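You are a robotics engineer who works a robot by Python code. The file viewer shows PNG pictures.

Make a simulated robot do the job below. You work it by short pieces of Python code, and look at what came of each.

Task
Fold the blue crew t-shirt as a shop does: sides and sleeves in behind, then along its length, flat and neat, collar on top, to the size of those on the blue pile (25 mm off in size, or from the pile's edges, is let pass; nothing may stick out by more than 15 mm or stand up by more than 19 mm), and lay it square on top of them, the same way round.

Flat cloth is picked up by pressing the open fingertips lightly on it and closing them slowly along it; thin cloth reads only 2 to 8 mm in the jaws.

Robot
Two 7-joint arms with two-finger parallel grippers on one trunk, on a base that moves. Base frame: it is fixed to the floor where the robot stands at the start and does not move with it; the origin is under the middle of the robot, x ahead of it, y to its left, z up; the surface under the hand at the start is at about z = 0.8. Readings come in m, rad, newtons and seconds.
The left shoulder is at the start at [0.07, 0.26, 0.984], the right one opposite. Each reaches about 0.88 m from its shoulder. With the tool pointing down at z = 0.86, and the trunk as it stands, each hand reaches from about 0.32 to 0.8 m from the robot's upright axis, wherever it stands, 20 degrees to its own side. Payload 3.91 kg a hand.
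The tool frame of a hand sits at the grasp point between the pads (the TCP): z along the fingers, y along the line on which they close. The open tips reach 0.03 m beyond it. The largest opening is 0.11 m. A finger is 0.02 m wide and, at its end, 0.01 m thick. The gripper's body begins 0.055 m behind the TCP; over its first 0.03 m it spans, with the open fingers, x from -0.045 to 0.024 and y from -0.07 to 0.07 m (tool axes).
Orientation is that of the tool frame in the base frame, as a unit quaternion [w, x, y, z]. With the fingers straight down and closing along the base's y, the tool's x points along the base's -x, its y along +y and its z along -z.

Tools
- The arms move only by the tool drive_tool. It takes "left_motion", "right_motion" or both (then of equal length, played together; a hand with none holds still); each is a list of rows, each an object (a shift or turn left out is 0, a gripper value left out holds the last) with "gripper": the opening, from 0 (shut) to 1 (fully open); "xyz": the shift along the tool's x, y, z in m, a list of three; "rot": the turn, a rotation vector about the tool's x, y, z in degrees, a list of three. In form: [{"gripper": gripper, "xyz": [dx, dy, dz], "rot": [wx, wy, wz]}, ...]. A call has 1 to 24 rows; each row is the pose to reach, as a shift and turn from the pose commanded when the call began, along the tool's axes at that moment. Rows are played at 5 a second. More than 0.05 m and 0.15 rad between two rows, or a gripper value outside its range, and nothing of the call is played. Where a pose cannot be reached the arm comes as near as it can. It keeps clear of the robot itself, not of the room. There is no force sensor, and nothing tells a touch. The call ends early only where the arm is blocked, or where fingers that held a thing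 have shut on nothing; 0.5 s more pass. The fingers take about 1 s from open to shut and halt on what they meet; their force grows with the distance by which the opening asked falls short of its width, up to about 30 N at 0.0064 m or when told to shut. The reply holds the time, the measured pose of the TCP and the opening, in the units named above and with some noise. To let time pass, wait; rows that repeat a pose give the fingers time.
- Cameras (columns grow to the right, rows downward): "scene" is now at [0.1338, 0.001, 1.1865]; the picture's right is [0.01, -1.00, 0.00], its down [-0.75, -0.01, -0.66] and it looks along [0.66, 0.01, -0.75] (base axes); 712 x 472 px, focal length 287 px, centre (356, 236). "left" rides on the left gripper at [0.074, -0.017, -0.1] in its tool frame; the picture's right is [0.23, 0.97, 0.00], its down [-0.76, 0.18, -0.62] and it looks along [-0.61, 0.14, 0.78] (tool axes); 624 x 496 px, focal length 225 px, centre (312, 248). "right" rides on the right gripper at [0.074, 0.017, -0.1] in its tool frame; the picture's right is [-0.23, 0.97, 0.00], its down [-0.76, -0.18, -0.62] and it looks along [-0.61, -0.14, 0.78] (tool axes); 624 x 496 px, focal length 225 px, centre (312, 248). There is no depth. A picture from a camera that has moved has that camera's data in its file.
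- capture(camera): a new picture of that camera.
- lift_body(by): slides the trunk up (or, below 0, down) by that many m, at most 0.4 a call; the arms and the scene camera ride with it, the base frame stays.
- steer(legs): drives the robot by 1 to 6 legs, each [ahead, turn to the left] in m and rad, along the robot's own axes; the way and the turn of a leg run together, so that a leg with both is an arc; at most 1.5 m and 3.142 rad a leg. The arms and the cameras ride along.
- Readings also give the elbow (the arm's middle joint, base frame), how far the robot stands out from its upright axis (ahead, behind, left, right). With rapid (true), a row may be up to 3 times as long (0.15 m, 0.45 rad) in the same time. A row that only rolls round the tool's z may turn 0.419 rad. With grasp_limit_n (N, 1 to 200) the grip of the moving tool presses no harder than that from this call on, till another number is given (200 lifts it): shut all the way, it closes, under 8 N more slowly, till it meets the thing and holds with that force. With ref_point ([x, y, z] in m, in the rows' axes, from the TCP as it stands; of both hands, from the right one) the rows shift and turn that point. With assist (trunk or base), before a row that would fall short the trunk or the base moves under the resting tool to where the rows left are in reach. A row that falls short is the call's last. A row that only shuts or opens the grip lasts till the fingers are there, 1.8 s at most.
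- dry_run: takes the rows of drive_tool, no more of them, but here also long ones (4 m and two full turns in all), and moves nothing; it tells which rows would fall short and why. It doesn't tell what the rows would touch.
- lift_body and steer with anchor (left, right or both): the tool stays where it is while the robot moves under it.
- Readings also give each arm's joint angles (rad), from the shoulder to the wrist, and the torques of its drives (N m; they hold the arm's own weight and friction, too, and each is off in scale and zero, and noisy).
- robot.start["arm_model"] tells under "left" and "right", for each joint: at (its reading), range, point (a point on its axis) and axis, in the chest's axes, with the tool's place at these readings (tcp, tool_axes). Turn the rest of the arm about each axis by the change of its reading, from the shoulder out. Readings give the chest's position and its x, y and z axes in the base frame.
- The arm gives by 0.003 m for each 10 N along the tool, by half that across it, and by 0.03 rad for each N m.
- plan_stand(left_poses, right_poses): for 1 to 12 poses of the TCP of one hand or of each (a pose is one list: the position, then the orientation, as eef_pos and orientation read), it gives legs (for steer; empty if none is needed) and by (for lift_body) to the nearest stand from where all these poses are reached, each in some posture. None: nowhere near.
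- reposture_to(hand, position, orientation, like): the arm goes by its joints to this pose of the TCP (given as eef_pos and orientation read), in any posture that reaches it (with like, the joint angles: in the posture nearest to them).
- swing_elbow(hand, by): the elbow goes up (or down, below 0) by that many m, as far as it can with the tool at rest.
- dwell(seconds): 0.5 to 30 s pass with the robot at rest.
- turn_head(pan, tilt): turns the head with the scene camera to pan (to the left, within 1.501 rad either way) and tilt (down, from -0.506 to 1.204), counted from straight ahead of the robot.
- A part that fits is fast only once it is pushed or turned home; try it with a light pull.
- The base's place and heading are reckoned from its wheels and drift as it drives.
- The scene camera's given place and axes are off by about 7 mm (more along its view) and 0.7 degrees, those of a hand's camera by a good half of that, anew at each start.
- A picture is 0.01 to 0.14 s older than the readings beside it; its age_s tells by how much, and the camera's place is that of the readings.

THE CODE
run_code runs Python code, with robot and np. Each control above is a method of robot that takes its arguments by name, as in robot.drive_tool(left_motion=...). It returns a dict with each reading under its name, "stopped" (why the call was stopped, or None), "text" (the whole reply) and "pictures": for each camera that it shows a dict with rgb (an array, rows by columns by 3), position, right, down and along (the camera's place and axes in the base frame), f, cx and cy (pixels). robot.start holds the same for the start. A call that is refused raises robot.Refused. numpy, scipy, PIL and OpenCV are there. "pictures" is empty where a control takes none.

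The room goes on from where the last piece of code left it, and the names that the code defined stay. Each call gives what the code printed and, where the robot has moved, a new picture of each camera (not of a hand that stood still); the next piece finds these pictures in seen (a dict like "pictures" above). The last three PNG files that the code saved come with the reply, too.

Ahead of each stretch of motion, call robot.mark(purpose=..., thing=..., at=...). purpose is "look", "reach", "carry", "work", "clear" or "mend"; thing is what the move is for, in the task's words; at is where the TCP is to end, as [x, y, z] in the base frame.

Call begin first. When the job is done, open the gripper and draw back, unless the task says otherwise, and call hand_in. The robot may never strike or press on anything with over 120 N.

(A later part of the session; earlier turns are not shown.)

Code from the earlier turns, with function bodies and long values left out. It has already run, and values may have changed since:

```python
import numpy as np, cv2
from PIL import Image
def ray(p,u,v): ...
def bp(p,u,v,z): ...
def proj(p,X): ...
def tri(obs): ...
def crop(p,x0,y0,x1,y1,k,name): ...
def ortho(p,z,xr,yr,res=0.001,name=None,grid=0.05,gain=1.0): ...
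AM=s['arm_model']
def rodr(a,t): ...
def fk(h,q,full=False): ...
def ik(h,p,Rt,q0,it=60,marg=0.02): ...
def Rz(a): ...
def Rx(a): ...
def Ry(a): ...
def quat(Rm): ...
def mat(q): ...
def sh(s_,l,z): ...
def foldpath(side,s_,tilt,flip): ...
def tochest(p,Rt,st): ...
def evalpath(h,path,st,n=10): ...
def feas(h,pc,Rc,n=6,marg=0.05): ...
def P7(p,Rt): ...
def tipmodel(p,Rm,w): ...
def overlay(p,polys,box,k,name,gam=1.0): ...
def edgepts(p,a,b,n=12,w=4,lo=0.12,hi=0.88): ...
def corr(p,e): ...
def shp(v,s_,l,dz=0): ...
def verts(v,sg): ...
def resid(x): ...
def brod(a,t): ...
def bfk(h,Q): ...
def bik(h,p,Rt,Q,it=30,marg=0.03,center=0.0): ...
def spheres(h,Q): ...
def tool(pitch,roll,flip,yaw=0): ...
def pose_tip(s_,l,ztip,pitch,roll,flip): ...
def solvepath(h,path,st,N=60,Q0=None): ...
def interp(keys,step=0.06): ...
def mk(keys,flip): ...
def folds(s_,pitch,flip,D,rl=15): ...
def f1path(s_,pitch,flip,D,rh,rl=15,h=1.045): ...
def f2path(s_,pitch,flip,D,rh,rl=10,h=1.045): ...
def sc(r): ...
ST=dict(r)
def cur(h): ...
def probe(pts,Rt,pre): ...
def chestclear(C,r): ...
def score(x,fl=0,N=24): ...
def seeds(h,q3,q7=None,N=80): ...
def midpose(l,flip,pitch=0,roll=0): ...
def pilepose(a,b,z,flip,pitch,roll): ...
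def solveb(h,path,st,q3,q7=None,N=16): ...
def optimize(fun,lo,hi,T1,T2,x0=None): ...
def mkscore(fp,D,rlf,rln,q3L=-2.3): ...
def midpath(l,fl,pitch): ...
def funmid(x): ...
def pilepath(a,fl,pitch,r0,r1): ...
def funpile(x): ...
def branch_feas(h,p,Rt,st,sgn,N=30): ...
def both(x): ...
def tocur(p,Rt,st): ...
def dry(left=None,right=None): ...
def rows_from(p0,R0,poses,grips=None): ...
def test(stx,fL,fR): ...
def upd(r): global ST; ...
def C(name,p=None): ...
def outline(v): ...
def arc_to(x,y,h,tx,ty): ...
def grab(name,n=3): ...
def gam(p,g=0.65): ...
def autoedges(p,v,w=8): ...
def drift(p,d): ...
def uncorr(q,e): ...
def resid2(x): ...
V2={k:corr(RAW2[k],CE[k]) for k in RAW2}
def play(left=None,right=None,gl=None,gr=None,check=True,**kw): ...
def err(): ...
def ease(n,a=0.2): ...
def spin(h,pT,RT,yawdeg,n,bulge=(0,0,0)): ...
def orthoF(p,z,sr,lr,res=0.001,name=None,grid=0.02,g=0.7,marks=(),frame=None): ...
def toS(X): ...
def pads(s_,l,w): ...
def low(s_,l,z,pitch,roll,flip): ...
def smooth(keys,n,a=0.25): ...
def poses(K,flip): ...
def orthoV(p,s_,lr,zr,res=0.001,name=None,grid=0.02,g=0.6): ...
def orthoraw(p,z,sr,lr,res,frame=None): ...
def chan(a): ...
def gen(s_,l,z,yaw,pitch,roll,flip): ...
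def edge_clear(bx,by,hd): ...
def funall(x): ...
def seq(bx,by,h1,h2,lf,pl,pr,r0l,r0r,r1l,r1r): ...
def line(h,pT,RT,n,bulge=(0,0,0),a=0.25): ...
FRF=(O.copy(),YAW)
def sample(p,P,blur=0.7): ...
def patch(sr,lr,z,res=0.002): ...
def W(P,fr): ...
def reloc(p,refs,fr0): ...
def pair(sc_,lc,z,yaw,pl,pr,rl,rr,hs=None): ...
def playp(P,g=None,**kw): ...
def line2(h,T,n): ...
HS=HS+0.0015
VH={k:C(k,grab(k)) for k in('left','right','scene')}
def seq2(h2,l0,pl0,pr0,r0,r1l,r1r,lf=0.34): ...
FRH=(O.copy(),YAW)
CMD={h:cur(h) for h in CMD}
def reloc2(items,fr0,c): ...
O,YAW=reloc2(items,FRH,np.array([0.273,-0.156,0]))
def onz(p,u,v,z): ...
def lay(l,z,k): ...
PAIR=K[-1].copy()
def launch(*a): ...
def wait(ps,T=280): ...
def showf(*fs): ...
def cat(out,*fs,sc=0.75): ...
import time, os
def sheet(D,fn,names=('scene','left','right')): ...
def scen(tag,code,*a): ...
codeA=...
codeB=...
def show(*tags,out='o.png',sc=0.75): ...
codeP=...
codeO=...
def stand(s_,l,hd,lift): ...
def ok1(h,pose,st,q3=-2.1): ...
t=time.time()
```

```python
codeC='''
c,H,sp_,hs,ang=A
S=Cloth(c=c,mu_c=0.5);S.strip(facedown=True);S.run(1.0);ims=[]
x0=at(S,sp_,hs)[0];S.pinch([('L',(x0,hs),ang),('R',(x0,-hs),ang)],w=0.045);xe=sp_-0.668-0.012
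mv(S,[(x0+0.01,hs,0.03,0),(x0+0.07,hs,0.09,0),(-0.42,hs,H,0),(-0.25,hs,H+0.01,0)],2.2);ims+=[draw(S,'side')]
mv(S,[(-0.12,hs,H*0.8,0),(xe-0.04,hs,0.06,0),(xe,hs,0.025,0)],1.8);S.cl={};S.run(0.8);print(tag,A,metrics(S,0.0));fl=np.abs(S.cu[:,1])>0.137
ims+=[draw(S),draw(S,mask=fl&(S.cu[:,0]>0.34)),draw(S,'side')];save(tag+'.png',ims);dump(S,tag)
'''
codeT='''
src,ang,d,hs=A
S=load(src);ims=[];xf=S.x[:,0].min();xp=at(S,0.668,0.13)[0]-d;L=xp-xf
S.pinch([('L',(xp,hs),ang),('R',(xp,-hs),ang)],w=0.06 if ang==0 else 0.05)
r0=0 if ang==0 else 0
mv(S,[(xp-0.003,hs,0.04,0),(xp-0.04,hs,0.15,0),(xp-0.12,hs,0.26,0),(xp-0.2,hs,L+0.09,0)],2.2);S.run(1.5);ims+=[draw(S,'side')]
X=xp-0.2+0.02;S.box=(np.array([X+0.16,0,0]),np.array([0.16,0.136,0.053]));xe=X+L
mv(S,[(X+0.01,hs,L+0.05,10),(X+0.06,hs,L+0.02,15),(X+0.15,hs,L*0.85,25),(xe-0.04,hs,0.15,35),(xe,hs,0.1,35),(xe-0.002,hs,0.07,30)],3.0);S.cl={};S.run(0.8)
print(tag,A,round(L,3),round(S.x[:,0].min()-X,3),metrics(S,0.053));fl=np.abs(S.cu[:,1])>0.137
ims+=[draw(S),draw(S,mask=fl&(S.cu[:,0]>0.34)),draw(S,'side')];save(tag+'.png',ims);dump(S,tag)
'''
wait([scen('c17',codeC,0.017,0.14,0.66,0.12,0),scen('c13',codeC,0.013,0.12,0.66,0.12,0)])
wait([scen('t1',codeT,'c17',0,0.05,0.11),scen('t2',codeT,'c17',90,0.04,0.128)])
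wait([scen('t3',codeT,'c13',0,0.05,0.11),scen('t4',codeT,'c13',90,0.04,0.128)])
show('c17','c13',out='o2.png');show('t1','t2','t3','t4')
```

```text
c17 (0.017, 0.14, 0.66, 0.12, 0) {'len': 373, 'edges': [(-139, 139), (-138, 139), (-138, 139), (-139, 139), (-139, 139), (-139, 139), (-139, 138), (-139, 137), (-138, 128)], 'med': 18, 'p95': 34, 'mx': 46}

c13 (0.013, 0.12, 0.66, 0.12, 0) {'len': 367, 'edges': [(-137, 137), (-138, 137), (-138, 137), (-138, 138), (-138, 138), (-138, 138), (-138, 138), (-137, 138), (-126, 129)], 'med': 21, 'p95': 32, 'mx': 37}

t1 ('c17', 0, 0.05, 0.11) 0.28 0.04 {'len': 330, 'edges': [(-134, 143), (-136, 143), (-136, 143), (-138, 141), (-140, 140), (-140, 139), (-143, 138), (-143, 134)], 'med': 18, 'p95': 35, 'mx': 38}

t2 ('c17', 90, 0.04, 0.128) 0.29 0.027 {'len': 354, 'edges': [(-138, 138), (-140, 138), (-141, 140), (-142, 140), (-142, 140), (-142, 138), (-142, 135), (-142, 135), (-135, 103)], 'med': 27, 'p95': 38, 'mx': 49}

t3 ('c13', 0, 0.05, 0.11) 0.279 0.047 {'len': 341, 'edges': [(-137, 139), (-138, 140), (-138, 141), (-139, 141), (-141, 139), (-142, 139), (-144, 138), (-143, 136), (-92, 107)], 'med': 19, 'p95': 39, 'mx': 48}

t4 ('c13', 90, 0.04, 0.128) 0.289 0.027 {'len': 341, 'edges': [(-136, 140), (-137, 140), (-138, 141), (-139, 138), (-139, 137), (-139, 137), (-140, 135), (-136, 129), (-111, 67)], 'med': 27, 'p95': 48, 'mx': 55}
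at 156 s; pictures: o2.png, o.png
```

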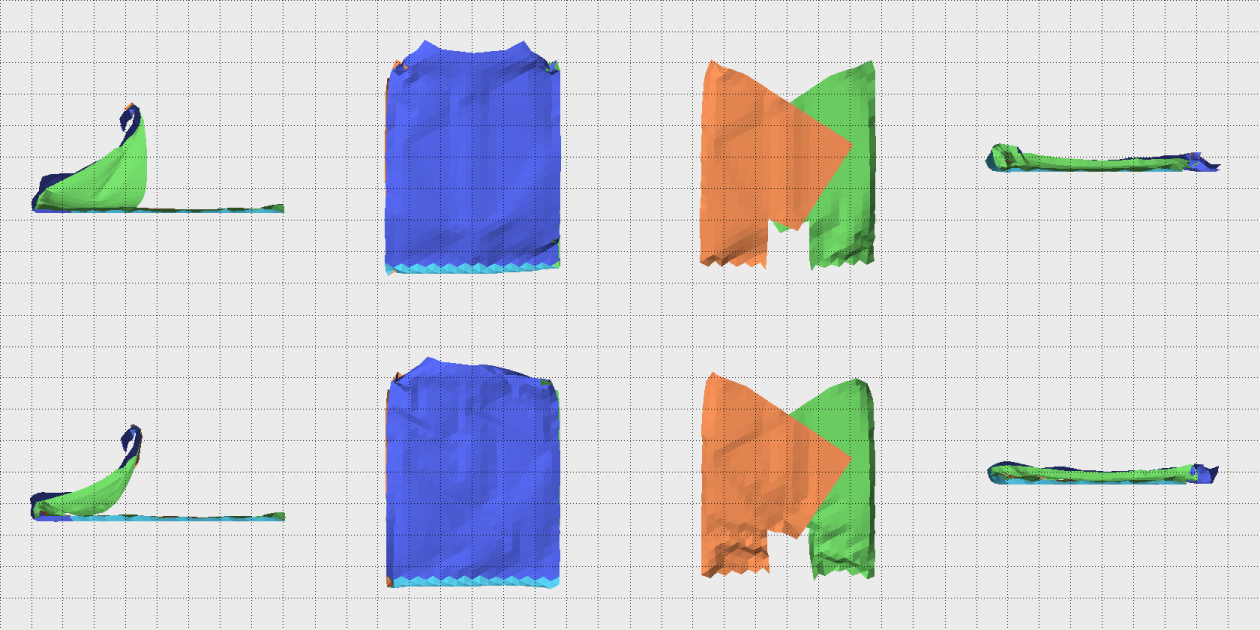

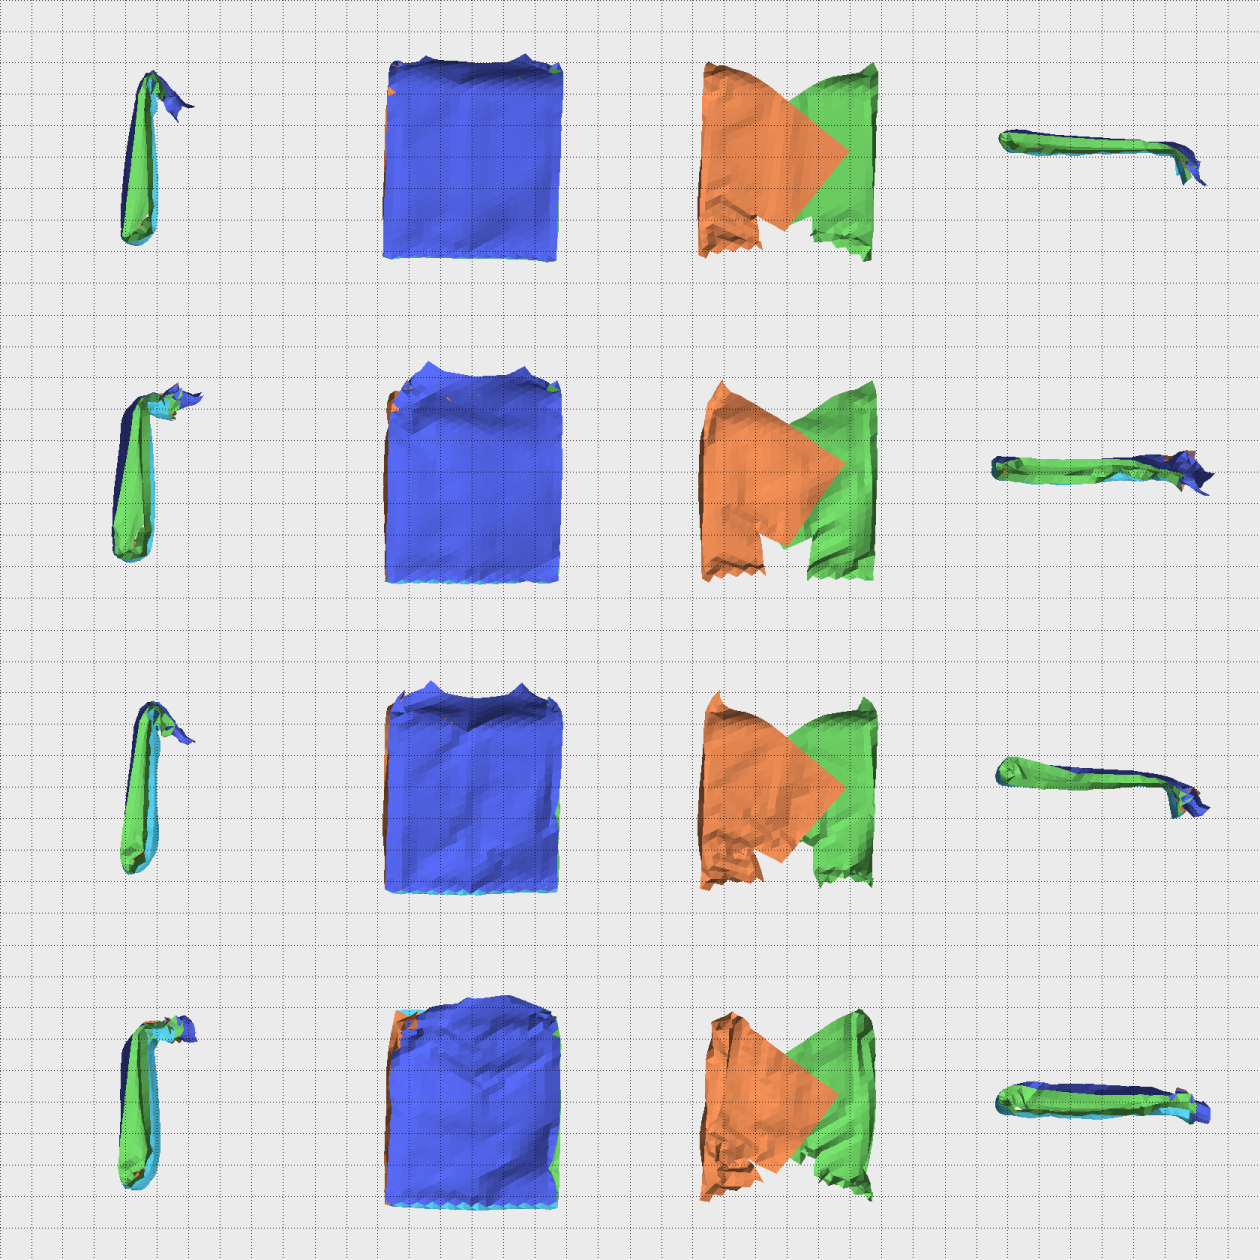

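```python
print(PAIR,HS)
def smoothK(keys,n,a=0.25):
    return [tuple(k) for k in smooth(keys,n,a)]
def chk(P,st,Q0=None):
    out={}
    for i,h in enumerate(('left','right')):
        path=[p[i] for p in P] if isinstance(P[0][0],tuple) else None
        Q,info=solvepath(h,path,st,Q0=np.array(ST[h+'_joint angles']) if Q0 is None else Q0[h])
        print(h,info,None if Q is None else np.round(Q[-1],2));out[h]=None if Q is None else Q[-1]
    return out
ST0=stand(-0.097,-0.111,-61.85,0.341)
b=np.radians(-63.5);cs,cl_=-0.097+0.55*np.cos(b),-0.111+0.55*np.sin(b)
K1=[PAIR,(0.342,-0.50,0.94,1.5,0,12,-34,-24),(0.31,-0.535,1.07,8,0,8,-36,-28),(0.23,-0.58,1.17,19,0,4,-40,-37),(cs,cl_,1.19,28.15,0,0,-42,-42)]
P1=[pair(*k) for k in smoothK(K1,16)]
q=chk(P1,ST0);print(cs,cl_)
print(dry([p[0] for p in P1],[p[1] for p in P1]))
ST1=stand(-0.06,-0.111,0,0.341)
K2=[(0.49,-0.127,1.19,90,0,0,-42,-42),(0.60,-0.13,1.18,90,0,0,-52,-52),(0.675,-0.13,1.15,90,0,0,-58,-58),(0.668,-0.13,1.11,90,0,0,-58,-58),(0.62,-0.13,1.06,90,0,0,-54,-54),(0.53,-0.13,0.99,90,0,0,-46,-46),(0.45,-0.13,0.905,90,0,0,-36,-36),(0.395,-0.13,0.84,90,0,0,-28,-28),(0.378,-0.13,0.822,90,0,0,-25,-25)]
P2=[pair(*k) for k in smoothK(K2,30)];q2=chk(P2,ST1,q)
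```

```text
[  0.345  -0.49    0.879   0.6     0.     14.    -35.    -28.   ] 0.1075
left {'sc': np.float64(0.54), 'marg': np.float64(0.33), 'jump': np.float64(0.21), 'cl': np.float64(0.063), 'zl': np.float64(1.02)} [ 2.29  0.09 -2.12  2.18 -1.11 -0.31  2.02]
right {'sc': np.float64(0.22), 'marg': np.float64(0.04), 'jump': np.float64(0.11), 'cl': np.float64(0.036), 'zl': np.float64(1.03)} [ 2.3   0.17 -2.15  2.23 -1.09 -0.34  1.97]
0.14840879721039482 -0.6032138988811139
every row is in reach
left {'sc': np.float64(0.53), 'marg': np.float64(0.26), 'jump': np.float64(0.13), 'cl': np.float64(0.063), 'zl': np.float64(0.97)} [ 1.31  0.09 -2.17  1.88 -1.16 -0.85  1.83]
right {'sc': np.float64(0.55), 'marg': np.float64(0.29), 'jump': np.float64(0.13), 'cl': np.float64(0.074), 'zl': np.float64(0.97)} [ 1.29  0.21 -2.15  1.94 -1.13 -0.91  1.73]
at 156 s; pictures: scene
```

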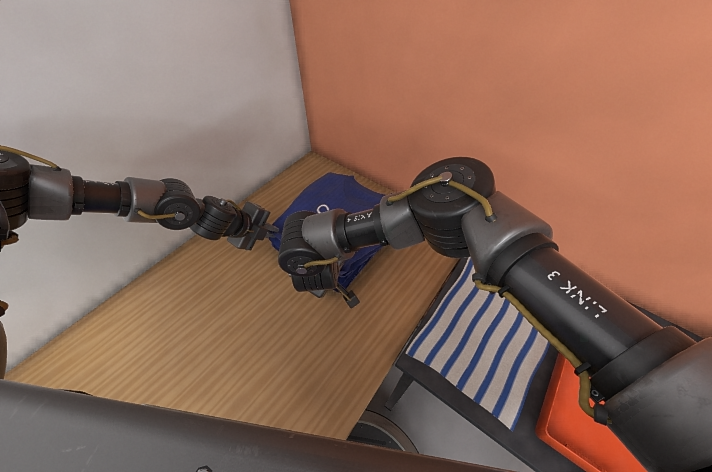

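```python
codeG='''
src,tau,push,hg=A
S=load(src);S.box=None;ims=[];hs=0.109;t=np.radians(tau)
def pose(d,X,Y,lean):
    "d: hanging length left along the packet axis; (X,Y): where the axis meets the table; laid part runs along +x"
    a=np.array([-1,0,0.]);w=np.array([0,1,0.]);ax=np.array([-np.sin(t),np.cos(t),0]);return a,w,ax
def keys(rows):
    out={'L':[],'R':[]}
    for (X,Y,d,beta) in rows:
        ax=np.array([np.sin(t),np.cos(t),0]);R=Rot.from_rotvec(ax*np.radians(beta)).as_matrix()
        c=np.array([X,Y,0.012])+R@np.array([-d,0,0]);w=R@np.array([0,1,0.])
        Rc=R@Rot.from_euler('y',-90-(40 if beta>60 else 40+(60-beta)*0.2-(60-beta)*0.9) if False else -90+min(55,max(0,(100-beta)))*1.0+0,degrees=True).as_matrix()
        e=Rot.from_matrix(Rot.from_rotvec(ax*np.radians(beta-90)*0.4).as_matrix()@Rot.from_rotvec(np.cross([0,1,0.],w)).as_matrix()@Rot.from_euler('y',-40,degrees=True).as_matrix()).as_euler('xyz',degrees=True)
        for n,sg in(('L',1),('R',-1)):out[n].append(np.r_[c+sg*hs*w,e])
    return out
X=0.55;K=keys([(X,0,0.41,90)]);print(np.round(K['L'][0],3),np.round(K['R'][0],3));S.move(K,1.5);S.run(1.0)
fl=np.abs(S.cu[:,1])>0.137;ims+=[draw(S,'back',mask=fl)]
Y0=-0.12
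S.move(keys([(X,Y0,0.385,90)]),1.0);S.box=(np.array([0.5,0.14-push+0.15,0]),np.array([0.5,0.15,hg]))
S.move(keys([(X,-0.05,0.37,90),(X,0,0.365,90)]),1.2);ims+=[draw(S,'back')]
S.move(keys([(X-0.02,0,0.33,88),(X-0.07,0,0.28,80),(X-0.14,0,0.22,65),(X-0.22,0,0.15,45),(X-0.3,0,0.07,15)]),3.0)
S.cl={};S.run(0.6);print(tag,A,metrics(S,0),crease(S))
ims+=[draw(S),draw(S,mask=fl&(S.cu[:,0]>0.34))];save(tag+'.png',ims)
'''
wait([scen('g1',codeG,'E_hang',15,0.0,0.1),scen('g2',codeG,'D_hang',15,0.0,0.1)])
wait([scen('g3',codeG,'E_hang',22,0.015,0.1),scen('g4',codeG,'D_hang',10,0.015,0.053)])
show('g1','g2','g3','g4')
```

```text
[ 5.5000e-01 -1.0000e-03  4.3600e-01  1.8403e+01 -3.6653e+01 -2.5882e+01] [  0.495  -0.204   0.38   18.403 -36.653 -25.882]
g1 ('E_hang', 15, 0.0, 0.1) {'len': 353, 'edges': [(-136, 139), (-146, 137), (-153, 134), (-163, 132), (-168, 132), (-170, 128), (-176, 124), (-190, 123), (-156, 114)], 'med': 31, 'p95': 51, 'mx': 57} [(-153, 88), (-149, 111), (-143, 132), (-133, 135), (-153, 131), (-168, 124), (-180, 122)]

[ 5.5000e-01 -1.0000e-03  4.3600e-01  1.8403e+01 -3.6653e+01 -2.5882e+01] [  0.495  -0.204   0.38   18.403 -36.653 -25.882]
g2 ('D_hang', 15, 0.0, 0.1) {'len': 359, 'edges': [(-137, 135), (-138, 137), (-138, 137), (-145, 137), (-150, 138), (-152, 138), (-160, 138), (-167, 138), (-151, 139)], 'med': 27, 'p95': 38, 'mx': 44} [(-145, 135), (-147, 137), (-138, 137), (-125, 131), (-138, 134), (-152, 138), (-163, 138)]

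[  0.53   -0.049   0.433  25.42  -33.36  -35.507] [  0.455  -0.236   0.351  25.42  -33.36  -35.507]
g3 ('E_hang', 22, 0.015, 0.1) {'len': 366, 'edges': [(-134, 123), (-134, 124), (-146, 123), (-165, 123), (-183, 123), (-204, 123), (-213, 123), (-206, 122), (-157, 123)], 'med': 24, 'p95': 53, 'mx': 65} [(-164, 116), (-149, 123), (-142, 123), (-123, 115), (-145, 121), (-187, 123), (-213, 122)]

[ 5.5600e-01  3.6000e-02  4.3500e-01  1.2682e+01 -3.8450e+01 -1.7863e+01] [  0.519  -0.176   0.397  12.682 -38.45  -17.863]
g4 ('D_hang', 10, 0.015, 0.053) {'len': 360, 'edges': [(-138, 125), (-138, 123), (-145, 121), (-150, 123), (-155, 123), (-156, 123), (-160, 123), (-162, 124), (-151, 123)], 'med': 27, 'p95': 52, 'mx': 59} [(-149, 124), (-145, 123), (-138, 121), (-125, 119), (-145, 118), (-156, 119), (-161, 111)]
at 156 s; pictures: o.png
```

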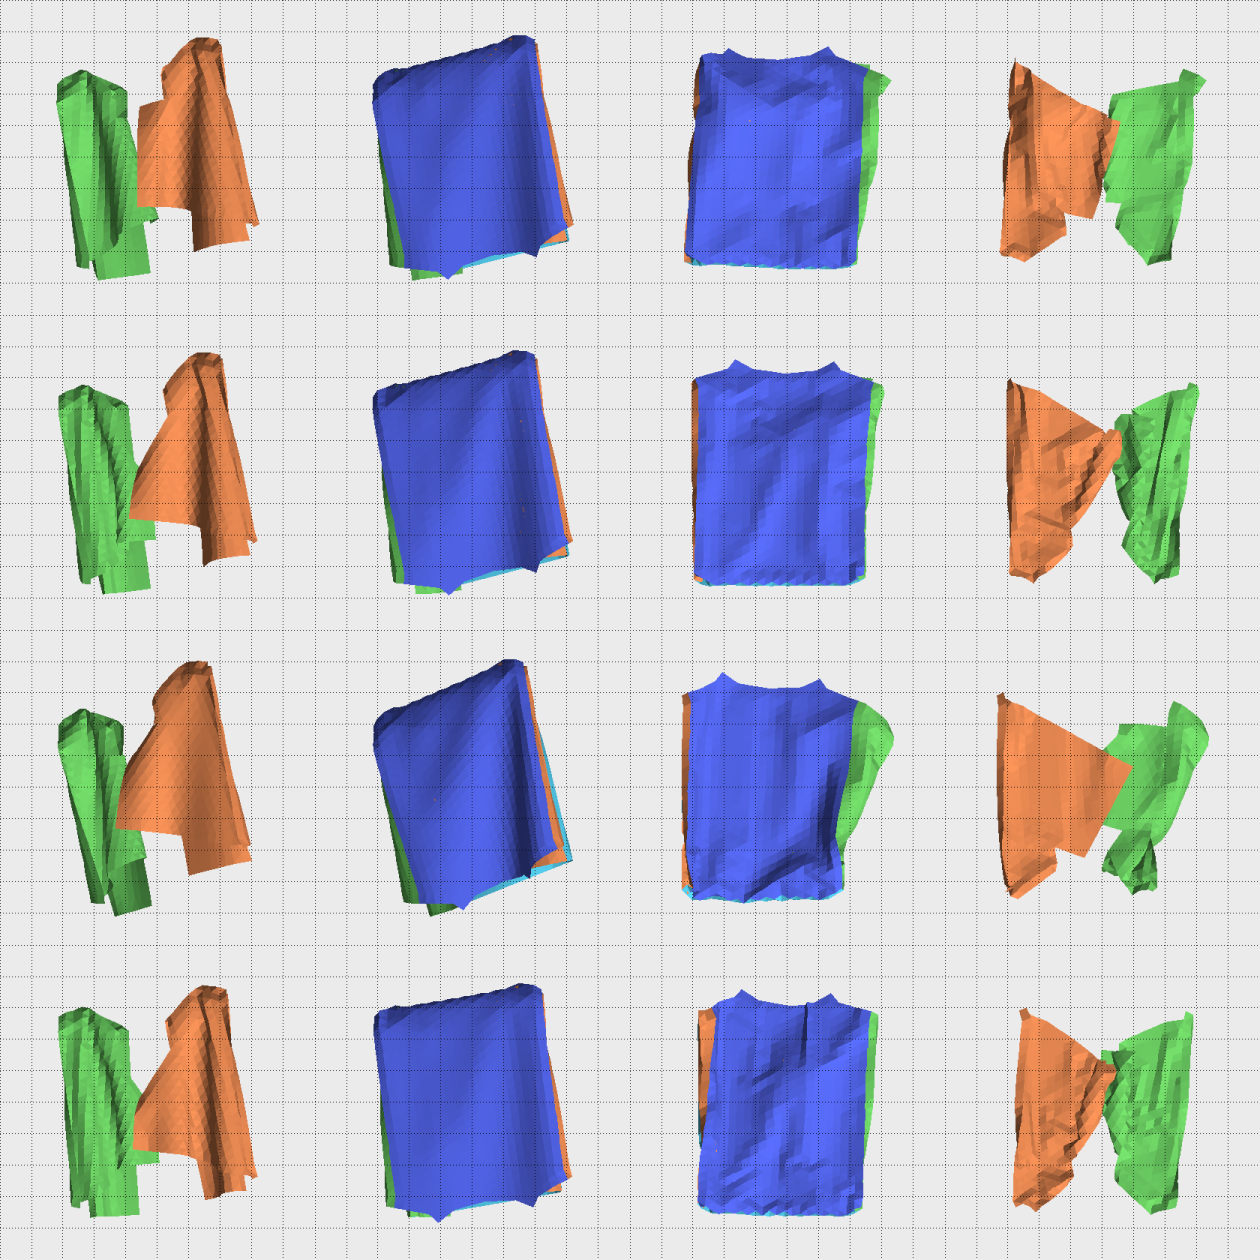

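```python
robot.mark(purpose='mend',thing='blue crew t-shirt',at=[float(v) for v in P1[-1][0][0]])
r=playp(P1);PAIR=np.array(K1[-1]);err()
if r is not None and not r['stopped']:
    robot.mark(purpose='mend',thing='blue crew t-shirt',at=[float(v) for v in pair(*K2[0])[0][0]])
    r=upd(robot.steer(legs=[[0,1.0795],[0.037,0]]));print(r['stopped'],ST['robot x, y, heading']);CMD={h:cur(h) for h in CMD}
    r=upd(robot.turn_head(pan=-0.1,tilt=0.95))
    print(toS([*ST['robot x, y, heading'][:2],0]),np.degrees(ST['robot x, y, heading'][2])-YAW,[toS(cur(h)[0]) for h in CMD])
```

```text
left err mm [0.  0.3 1. ] deg [ 0.1 -0.1 -0.1] w 0.0072 q [2.218, 0.14, -2.021, 2.166, -1.225, -0.325, 1.988] tau [18.67, 2.67, 5.14, -4.21, -0.87, -0.74, -0.11]
right err mm [ 0.9 -0.2  0.1] deg [-0.   0.  -0.1] w 0.0067 q [2.243, 0.201, -2.073, 2.211, -1.182, -0.347, 1.958] tau [14.27, 2.58, 7.18, -2.35, -0.68, -0.59, 0.0]
None [0.3107, -0.1483, 0.08]
[-0.063 -0.105  0.   ] 0.7783802391582464 [array([ 0.47 , -0.009,  1.212]), array([ 0.473, -0.224,  1.211])]
at 166 s; pictures: scene, right, left
```

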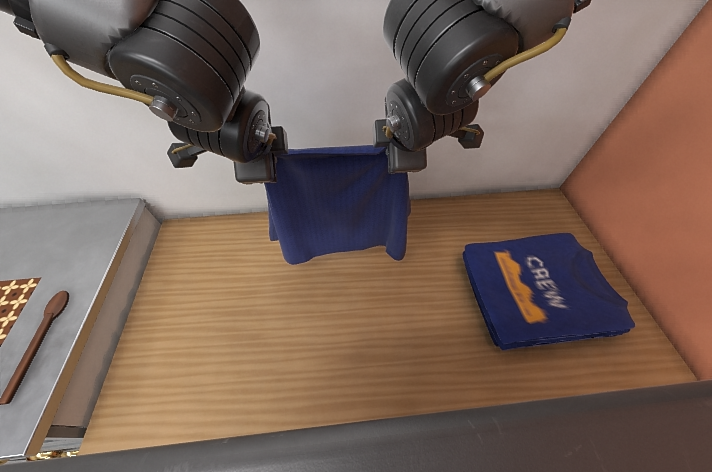

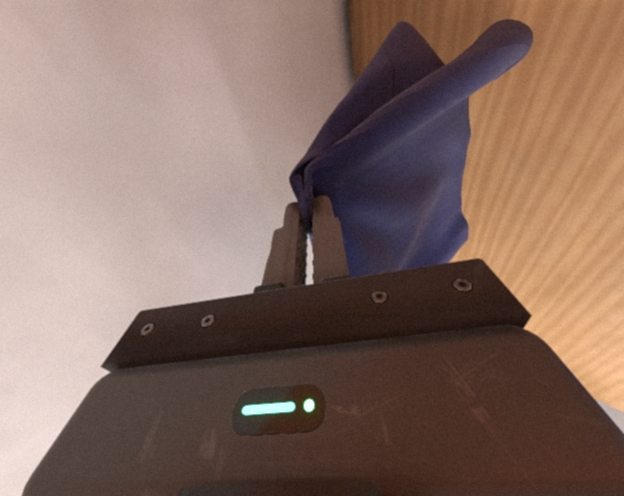

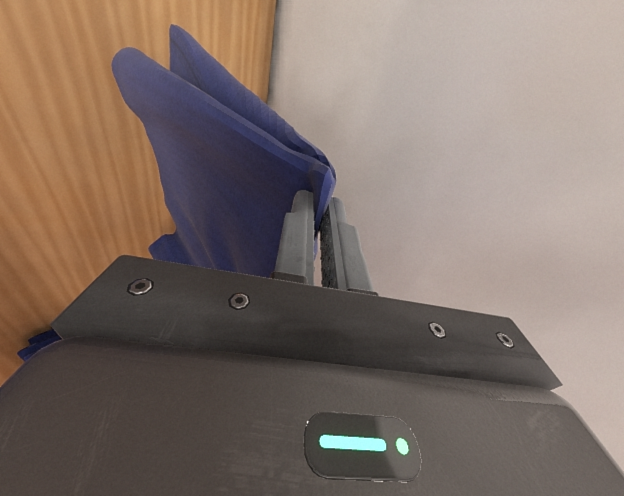

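```python
VM={n:C(n,grab(n)) for n in('scene','left','right')}
def base():return np.array([*ST['robot x, y, heading'][:2],0.])
PP=patch((0.2,0.49),(-0.82,-0.46),0.853,0.003);PT=patch((0.1,0.6),(-0.05,0.35),0.8,0.004)
print(FRH,O,YAW)
O,YAW=reloc2([(VM['scene'],PP,VH['scene'],FRH),(VM['scene'],PT,VH['scene'],FRH)],(O,YAW),base());FRM=(O.copy(),YAW);print(O,YAW,toS(base()),np.degrees(ST['robot x, y, heading'][2])-YAW)
orthoF(VM['scene'],0.8,(-0.02,0.76),(-0.95,0.48),0.0012,'o.png',grid=0.05,marks=[[(0.71,-0.908),(0.71,0.43),(-0.008,0.43),(-0.008,-0.908)]]);
```

```text
(array([ 0.37 , -0.035,  0.   ]), np.float64(3.8017965274370082)) [ 0.366 -0.04   0.   ] 3.8052821218883395
[0.978 0.218]
[-12.217  -7.724  25.408]
[ 0.349 -0.045  0.   ] 6.346053341295383 [-0.05  -0.098  0.   ] -1.7623909802487967
at 167 s; pictures: o.png
```

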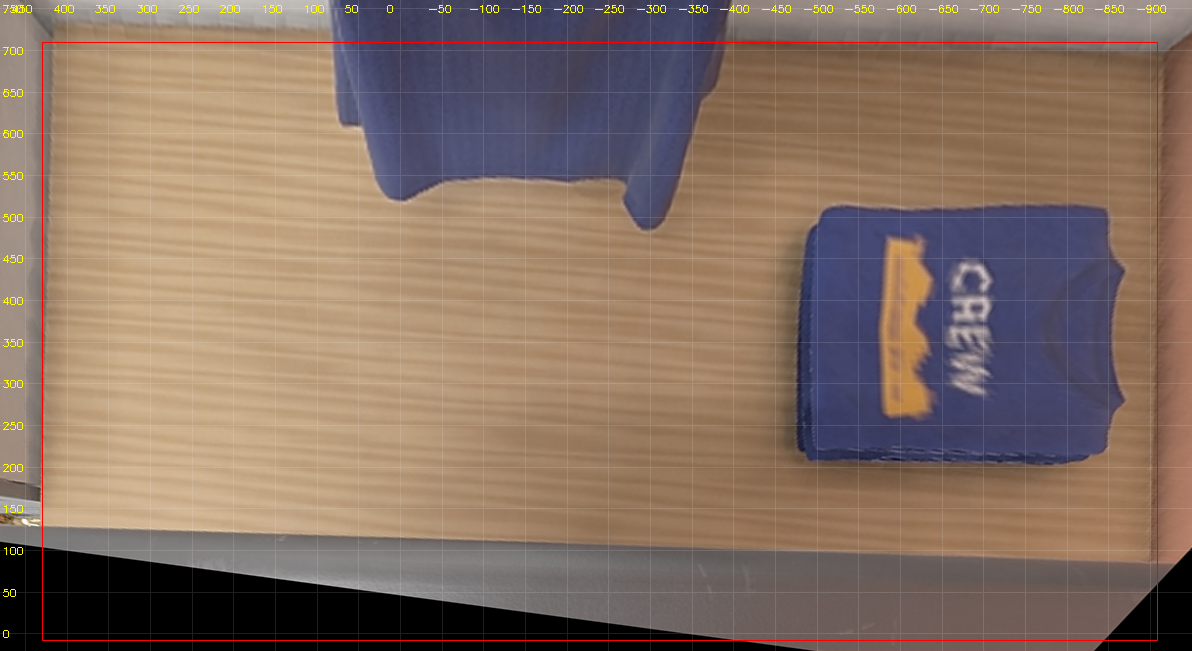

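```python
TB=[[(0.71,-0.908),(0.71,0.43),(-0.008,0.43),(-0.008,-0.908)]]
a=orthoF(VH['scene'],0.8,(-0.05,0.76),(-0.95,0.48),0.0012,None,grid=0.05,marks=TB,frame=FRH)
b=orthoF(V2['scene'] if 'scene' in V2 else V2,0.8,(-0.05,0.76),(-0.95,0.48),0.0012,None,grid=0.05,marks=TB,frame=FRF)
Image.fromarray(np.vstack([a,b])).save('o.png');print(FRF)
```

```text
(array([ 0.369, -0.035,  0.   ]), np.float64(3.9717385494256954))
at 167 s; pictures: o.png
```

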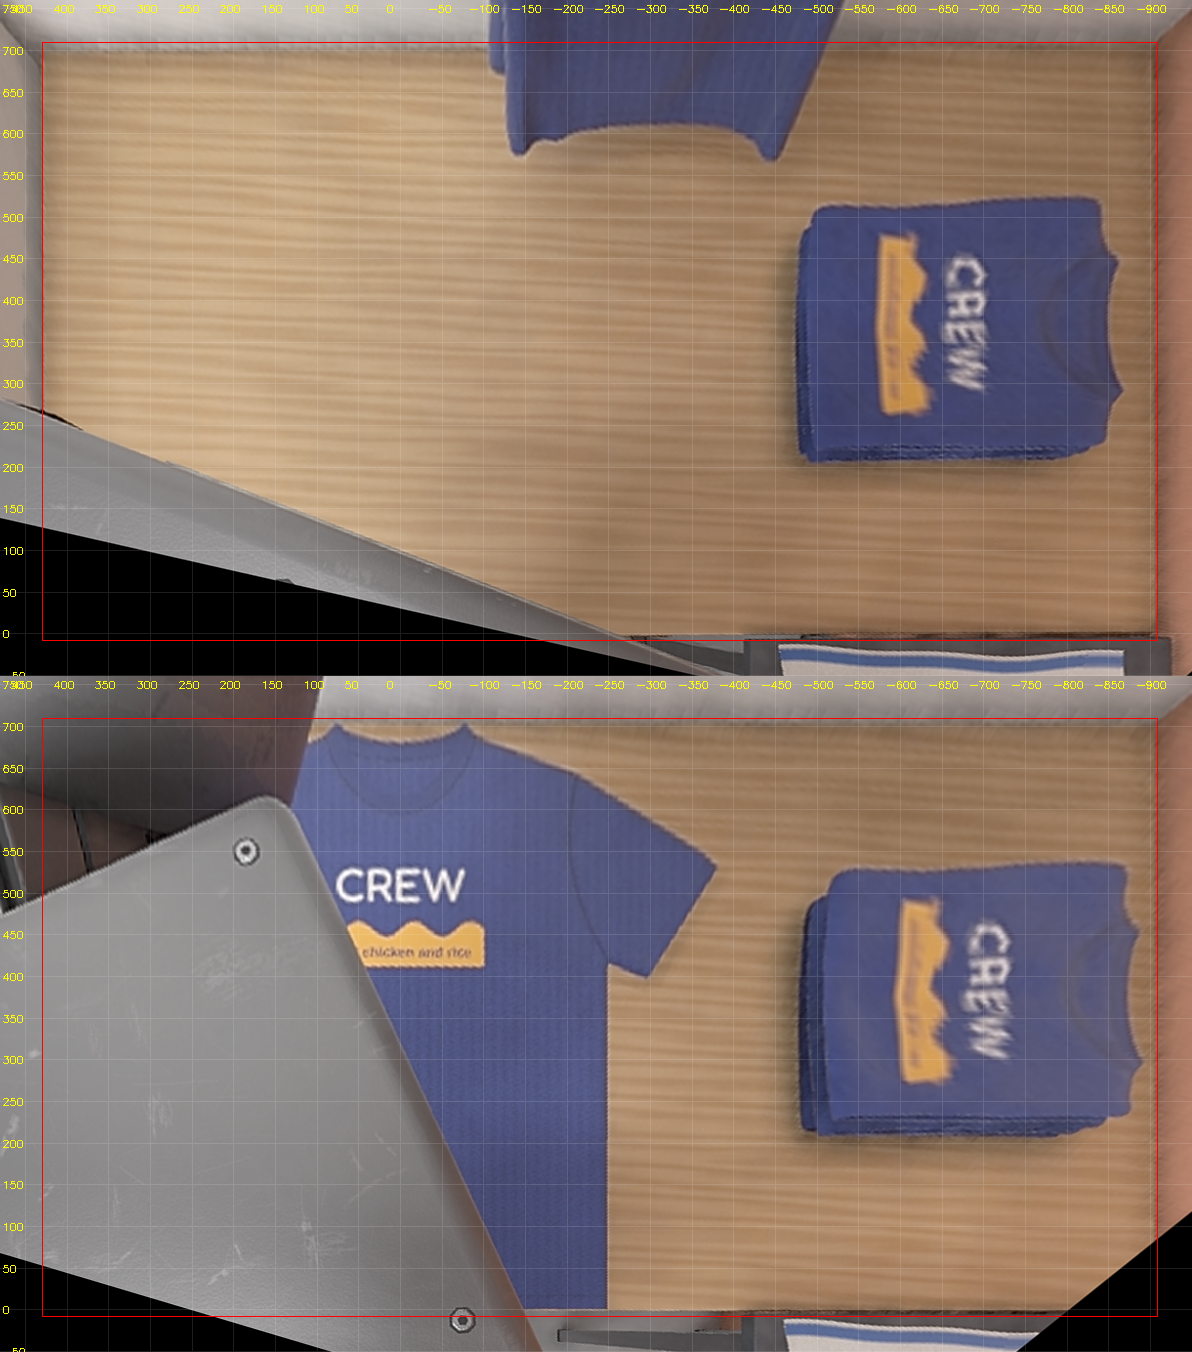

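```python
PW1=patch((0.66,0.75),(0.1,0.38),0.8,0.003);PW2=patch((0.66,0.75),(-0.88,-0.56),0.8,0.003)
O,YAW=reloc2([(VM['scene'],P_,VH['scene'],FRH) for P_ in(PP,PW1,PW2)],(np.array([0.366,-0.040,0]),3.805),base());FRM=(O.copy(),YAW);print(O,YAW,toS(base()),np.degrees(ST['robot x, y, heading'][2])-YAW)
a=orthoF(VM['scene'],0.8,(0.05,0.76),(-0.95,0.48),0.0012,None,grid=0.05,marks=TB)
b=orthoF(VM['left'],0.8,(0.4,0.76),(-0.95,0.48),0.0012,None,grid=0.05,marks=TB);c=orthoF(VM['right'],0.8,(0.4,0.76),(-0.95,0.48),0.0012,None,grid=0.05,marks=TB)
Image.fromarray(np.vstack([a,b,c])).save('o.png')
for h in CMD:
    p,Rm=cur(h);print(h,toS(p+0.03*Rm[:,2]))
```

```text
[0.998 0.973 0.974]
[2.159 4.86  7.145]
[ 0.367 -0.034  0.   ] 4.51953458253317 [-0.065 -0.109  0.   ] 0.06412777851341556
left [ 0.489 -0.02   1.189]
right [ 0.489 -0.235  1.189]
at 167 s; pictures: o.png
```

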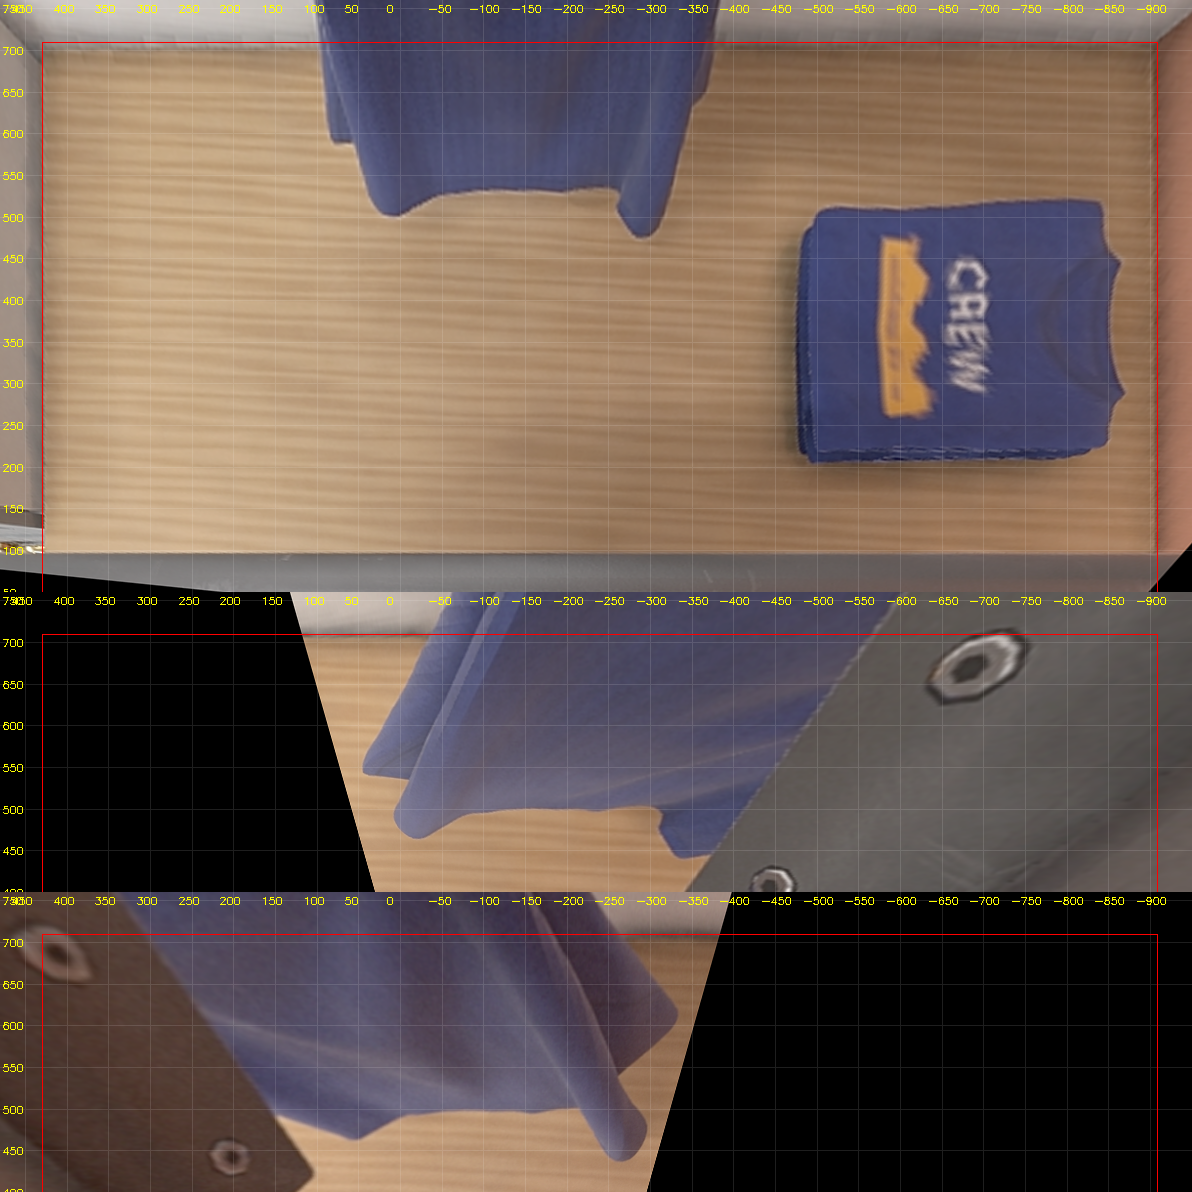

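```python
LC=-0.125
K2=[(0.489,-0.1275,1.189,90,0,0,-42,-42),(0.60,LC,1.18,90,0,0,-52,-52),(0.668,LC,1.165,90,0,0,-58,-58),(0.677,LC,1.145,90,0,0,-59,-59),(0.665,LC,1.122,90,0,0,-58,-58),(0.63,LC,1.098,90,0,0,-55,-55),(0.56,LC,1.05,90,0,0,-49,-49),(0.48,LC,0.972,90,0,0,-41,-41),(0.42,LC,0.90,90,0,0,-33,-33),(0.377,LC,0.842,90,0,0,-27,-27),(0.362,LC,0.824,90,0,0,-25,-25)]
P2=[pair(*k) for k in smoothK(K2,24,0.18)]
print(np.round([[*toS(p[0][0]+0.03*p[0][1][:,2])] for p in P2],3)[:,[0,2]].tolist())
robot.mark(purpose='mend',thing='blue crew t-shirt',at=[float(v) for v in P2[-1][0][0]])
r=playp(P2);PAIR=np.array(K2[-1]);err()
VN={n:C(n,grab(n)) for n in('scene','left','right')}
orthoF(VN['scene'],0.81,(0.25,0.75),(-0.42,0.17),0.0006,'o.png',grid=0.02,marks=TB);
```

```text
[[0.497, 1.189], [0.513, 1.188], [0.536, 1.187], [0.566, 1.184], [0.597, 1.18], [0.631, 1.176], [0.662, 1.168], [0.677, 1.145], [0.662, 1.118], [0.635, 1.101], [0.608, 1.084], [0.582, 1.066], [0.557, 1.048], [0.534, 1.027], [0.511, 1.005], [0.489, 0.982], [0.468, 0.959], [0.448, 0.935], [0.428, 0.91], [0.409, 0.885], [0.391, 0.861], [0.377, 0.842], [0.367, 0.83], [0.362, 0.824]]
left err mm [-2.8 -0.   1.7] deg [-0.  -0.5  0.1] w 0.007 q [1.328, 0.061, -2.224, 1.936, -1.183, -0.88, 1.937] tau [18.08, -0.72, 4.89, 0.64, -0.37, -0.25, -0.02]
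right err mm [-4.2 -1.1  1.4] deg [ 0.2 -0.5 -0. ] w 0.0064 q [1.326, 0.134, -2.229, 1.977, -1.152, -0.915, 1.878] tau [14.37, -0.97, 6.97, 2.61, -0.33, -0.18, 0.03]
at 173 s; pictures: scene, right, left, o.png
```

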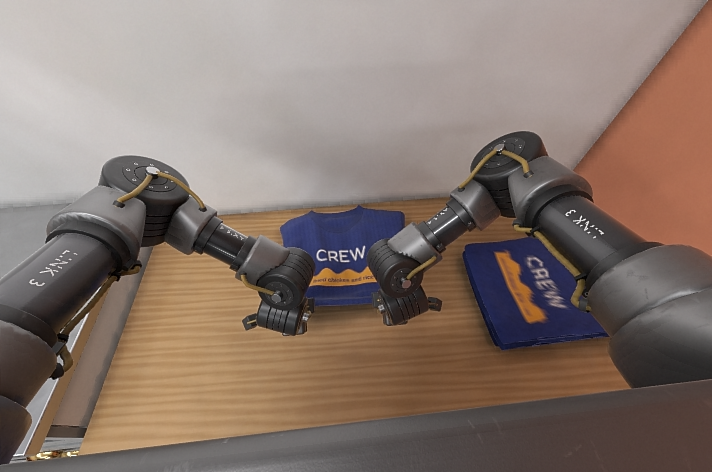

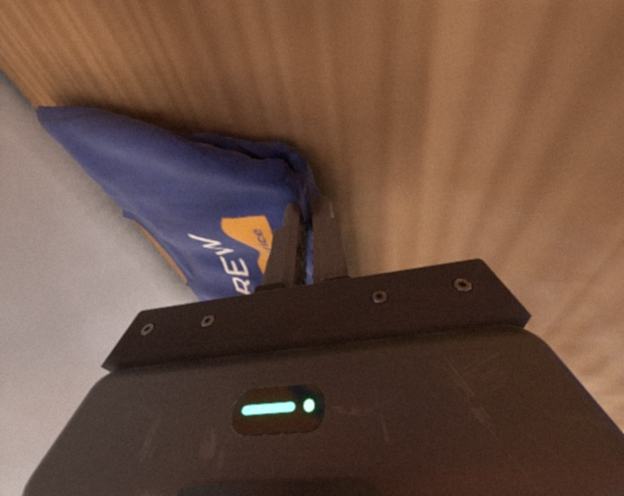

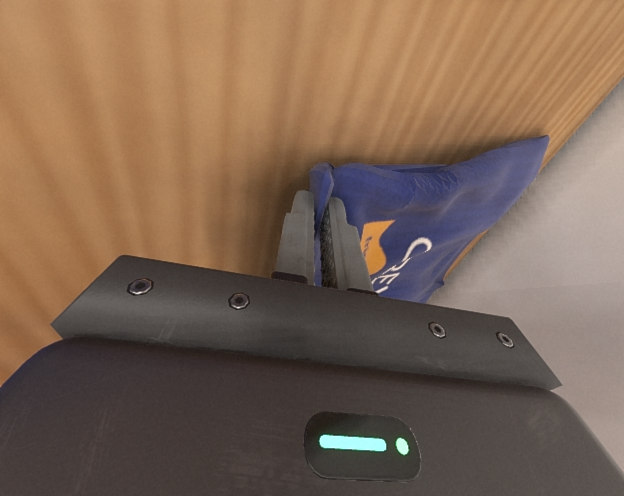

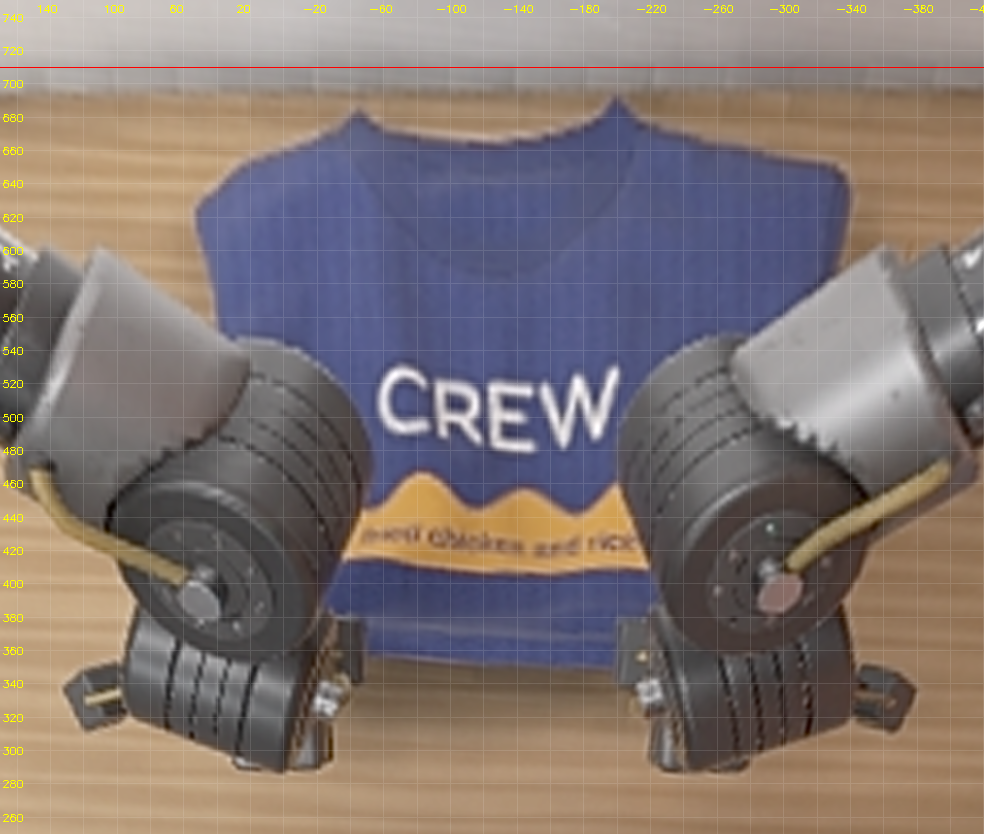

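```python
codeO='''
src,ang,yw,H,rl=A
S=load(src);ims=[];col=S.U[:,0]>0.55;items=[]
for n,sg in(('L',1),('R',-1)):
    w=col&(sg*S.x[:,1]>0);ym=(sg*S.x[w,1]).max();y=sg*(ym-0.012);w2=w&(np.abs(S.x[:,1]-y)<0.012);xm=S.x[w2,0].max()
    items.append((n,(xm-0.015,y) if ang==0 else (xm-0.018,sg*(ym-0.008)) if ang==90 else (xm-0.01,sg*(ym-0.008)),sg*ang))
S.pinch(items,w=0.045,sel=col);hw=np.mean([abs(i[1][1]) for i in items]);x0=np.mean([i[1][0] for i in items]);xf=S.x[:,0].min();xe=2*xf-x0+0.02
K=[(x,hw-0.004,z,rl*k,0,yw*k) for x,z,k in [(x0-0.015,0.05,0.1),(x0-0.08,H*0.85,0.35),(x0-0.22,H,0.6),(x0-0.42,H,0.8),(xe+0.05,0.06,0.95),(xe,0.012,1)]]
mv(S,K[:3],1.8);ims+=[draw(S,'side')]
mv(S,K[3:],2.0);ims+=[draw(S,size=0.75)];dump(S,tag+'_held');S.cl={};S.run(0.6)
print(tag,A,crease(S));ims+=[draw(S,size=0.75),draw(S,'side',size=0.75)];save(tag+'.png',ims);dump(S,tag)
'''
wait([scen('o1',codeO,'p13',90,0,0.11,0),scen('o2',codeO,'p13',90,-90,0.11,0)])
wait([scen('o3',codeO,'p13',90,-160,0.11,0),scen('o4',codeO,'p13',0,0,0.11,0)])
wait([scen('o5',codeO,'p17',90,0,0.11,0),scen('o6',codeO,'p17',90,-90,0.11,0)])
wait([scen('o7',codeO,'p17',90,-160,0.11,0),scen('o8',codeO,'p17',0,0,0.11,0)])
show('o1','o2','o3','o4');show('o5','o6','o7','o8',out='o2.png')
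print({k:v for k,v in ST.items() if 'allow' in k})
```

```text
o1 ('p13', 90, 0, 0.11, 0) [(-116, 118), (-125, 124), (-130, 136), (-136, 141), (-145, 155), (-150, 167), (-159, 164)]

o2 ('p13', 90, -90, 0.11, 0) [(-139, 120), (-142, 129), (-152, 137), (-160, 140), (-165, 155), (-153, 168), (-155, 160)]

o3 ('p13', 90, -160, 0.11, 0) [(-128, 120), (-131, 130), (-134, 139), (-135, 141), (-140, 151), (-150, 162), (-139, 146)]

o4 ('p13', 0, 0, 0.11, 0) [(-138, 135), (-139, 138), (-148, 140), (-149, 139), (-150, 148), (-151, 161), (-168, 164)]

o5 ('p17', 90, 0, 0.11, 0) [(-116, 133), (-125, 142), (-136, 142), (-140, 141), (-166, 164), (-181, 179), (-185, 183)]

o6 ('p17', 90, -90, 0.11, 0) [(-116, 126), (-126, 130), (-135, 142), (-145, 143), (-164, 160), (-179, 172), (-176, 178)]

o7 ('p17', 90, -160, 0.11, 0) [(-129, 126), (-131, 136), (-138, 140), (-135, 142), (-149, 163), (-168, 174), (-167, 184)]

o8 ('p17', 0, 0, 0.11, 0) [(-127, 111), (-137, 124), (-139, 127), (-136, 143), (-151, 155), (-171, 170), (-190, 183)]

{"left joints allow a turn about the tool's z of": [5.061, -1.222], "right joints allow a turn about the tool's z of": [1.222, -5.061]}
at 173 s; pictures: o.png, o2.png
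```

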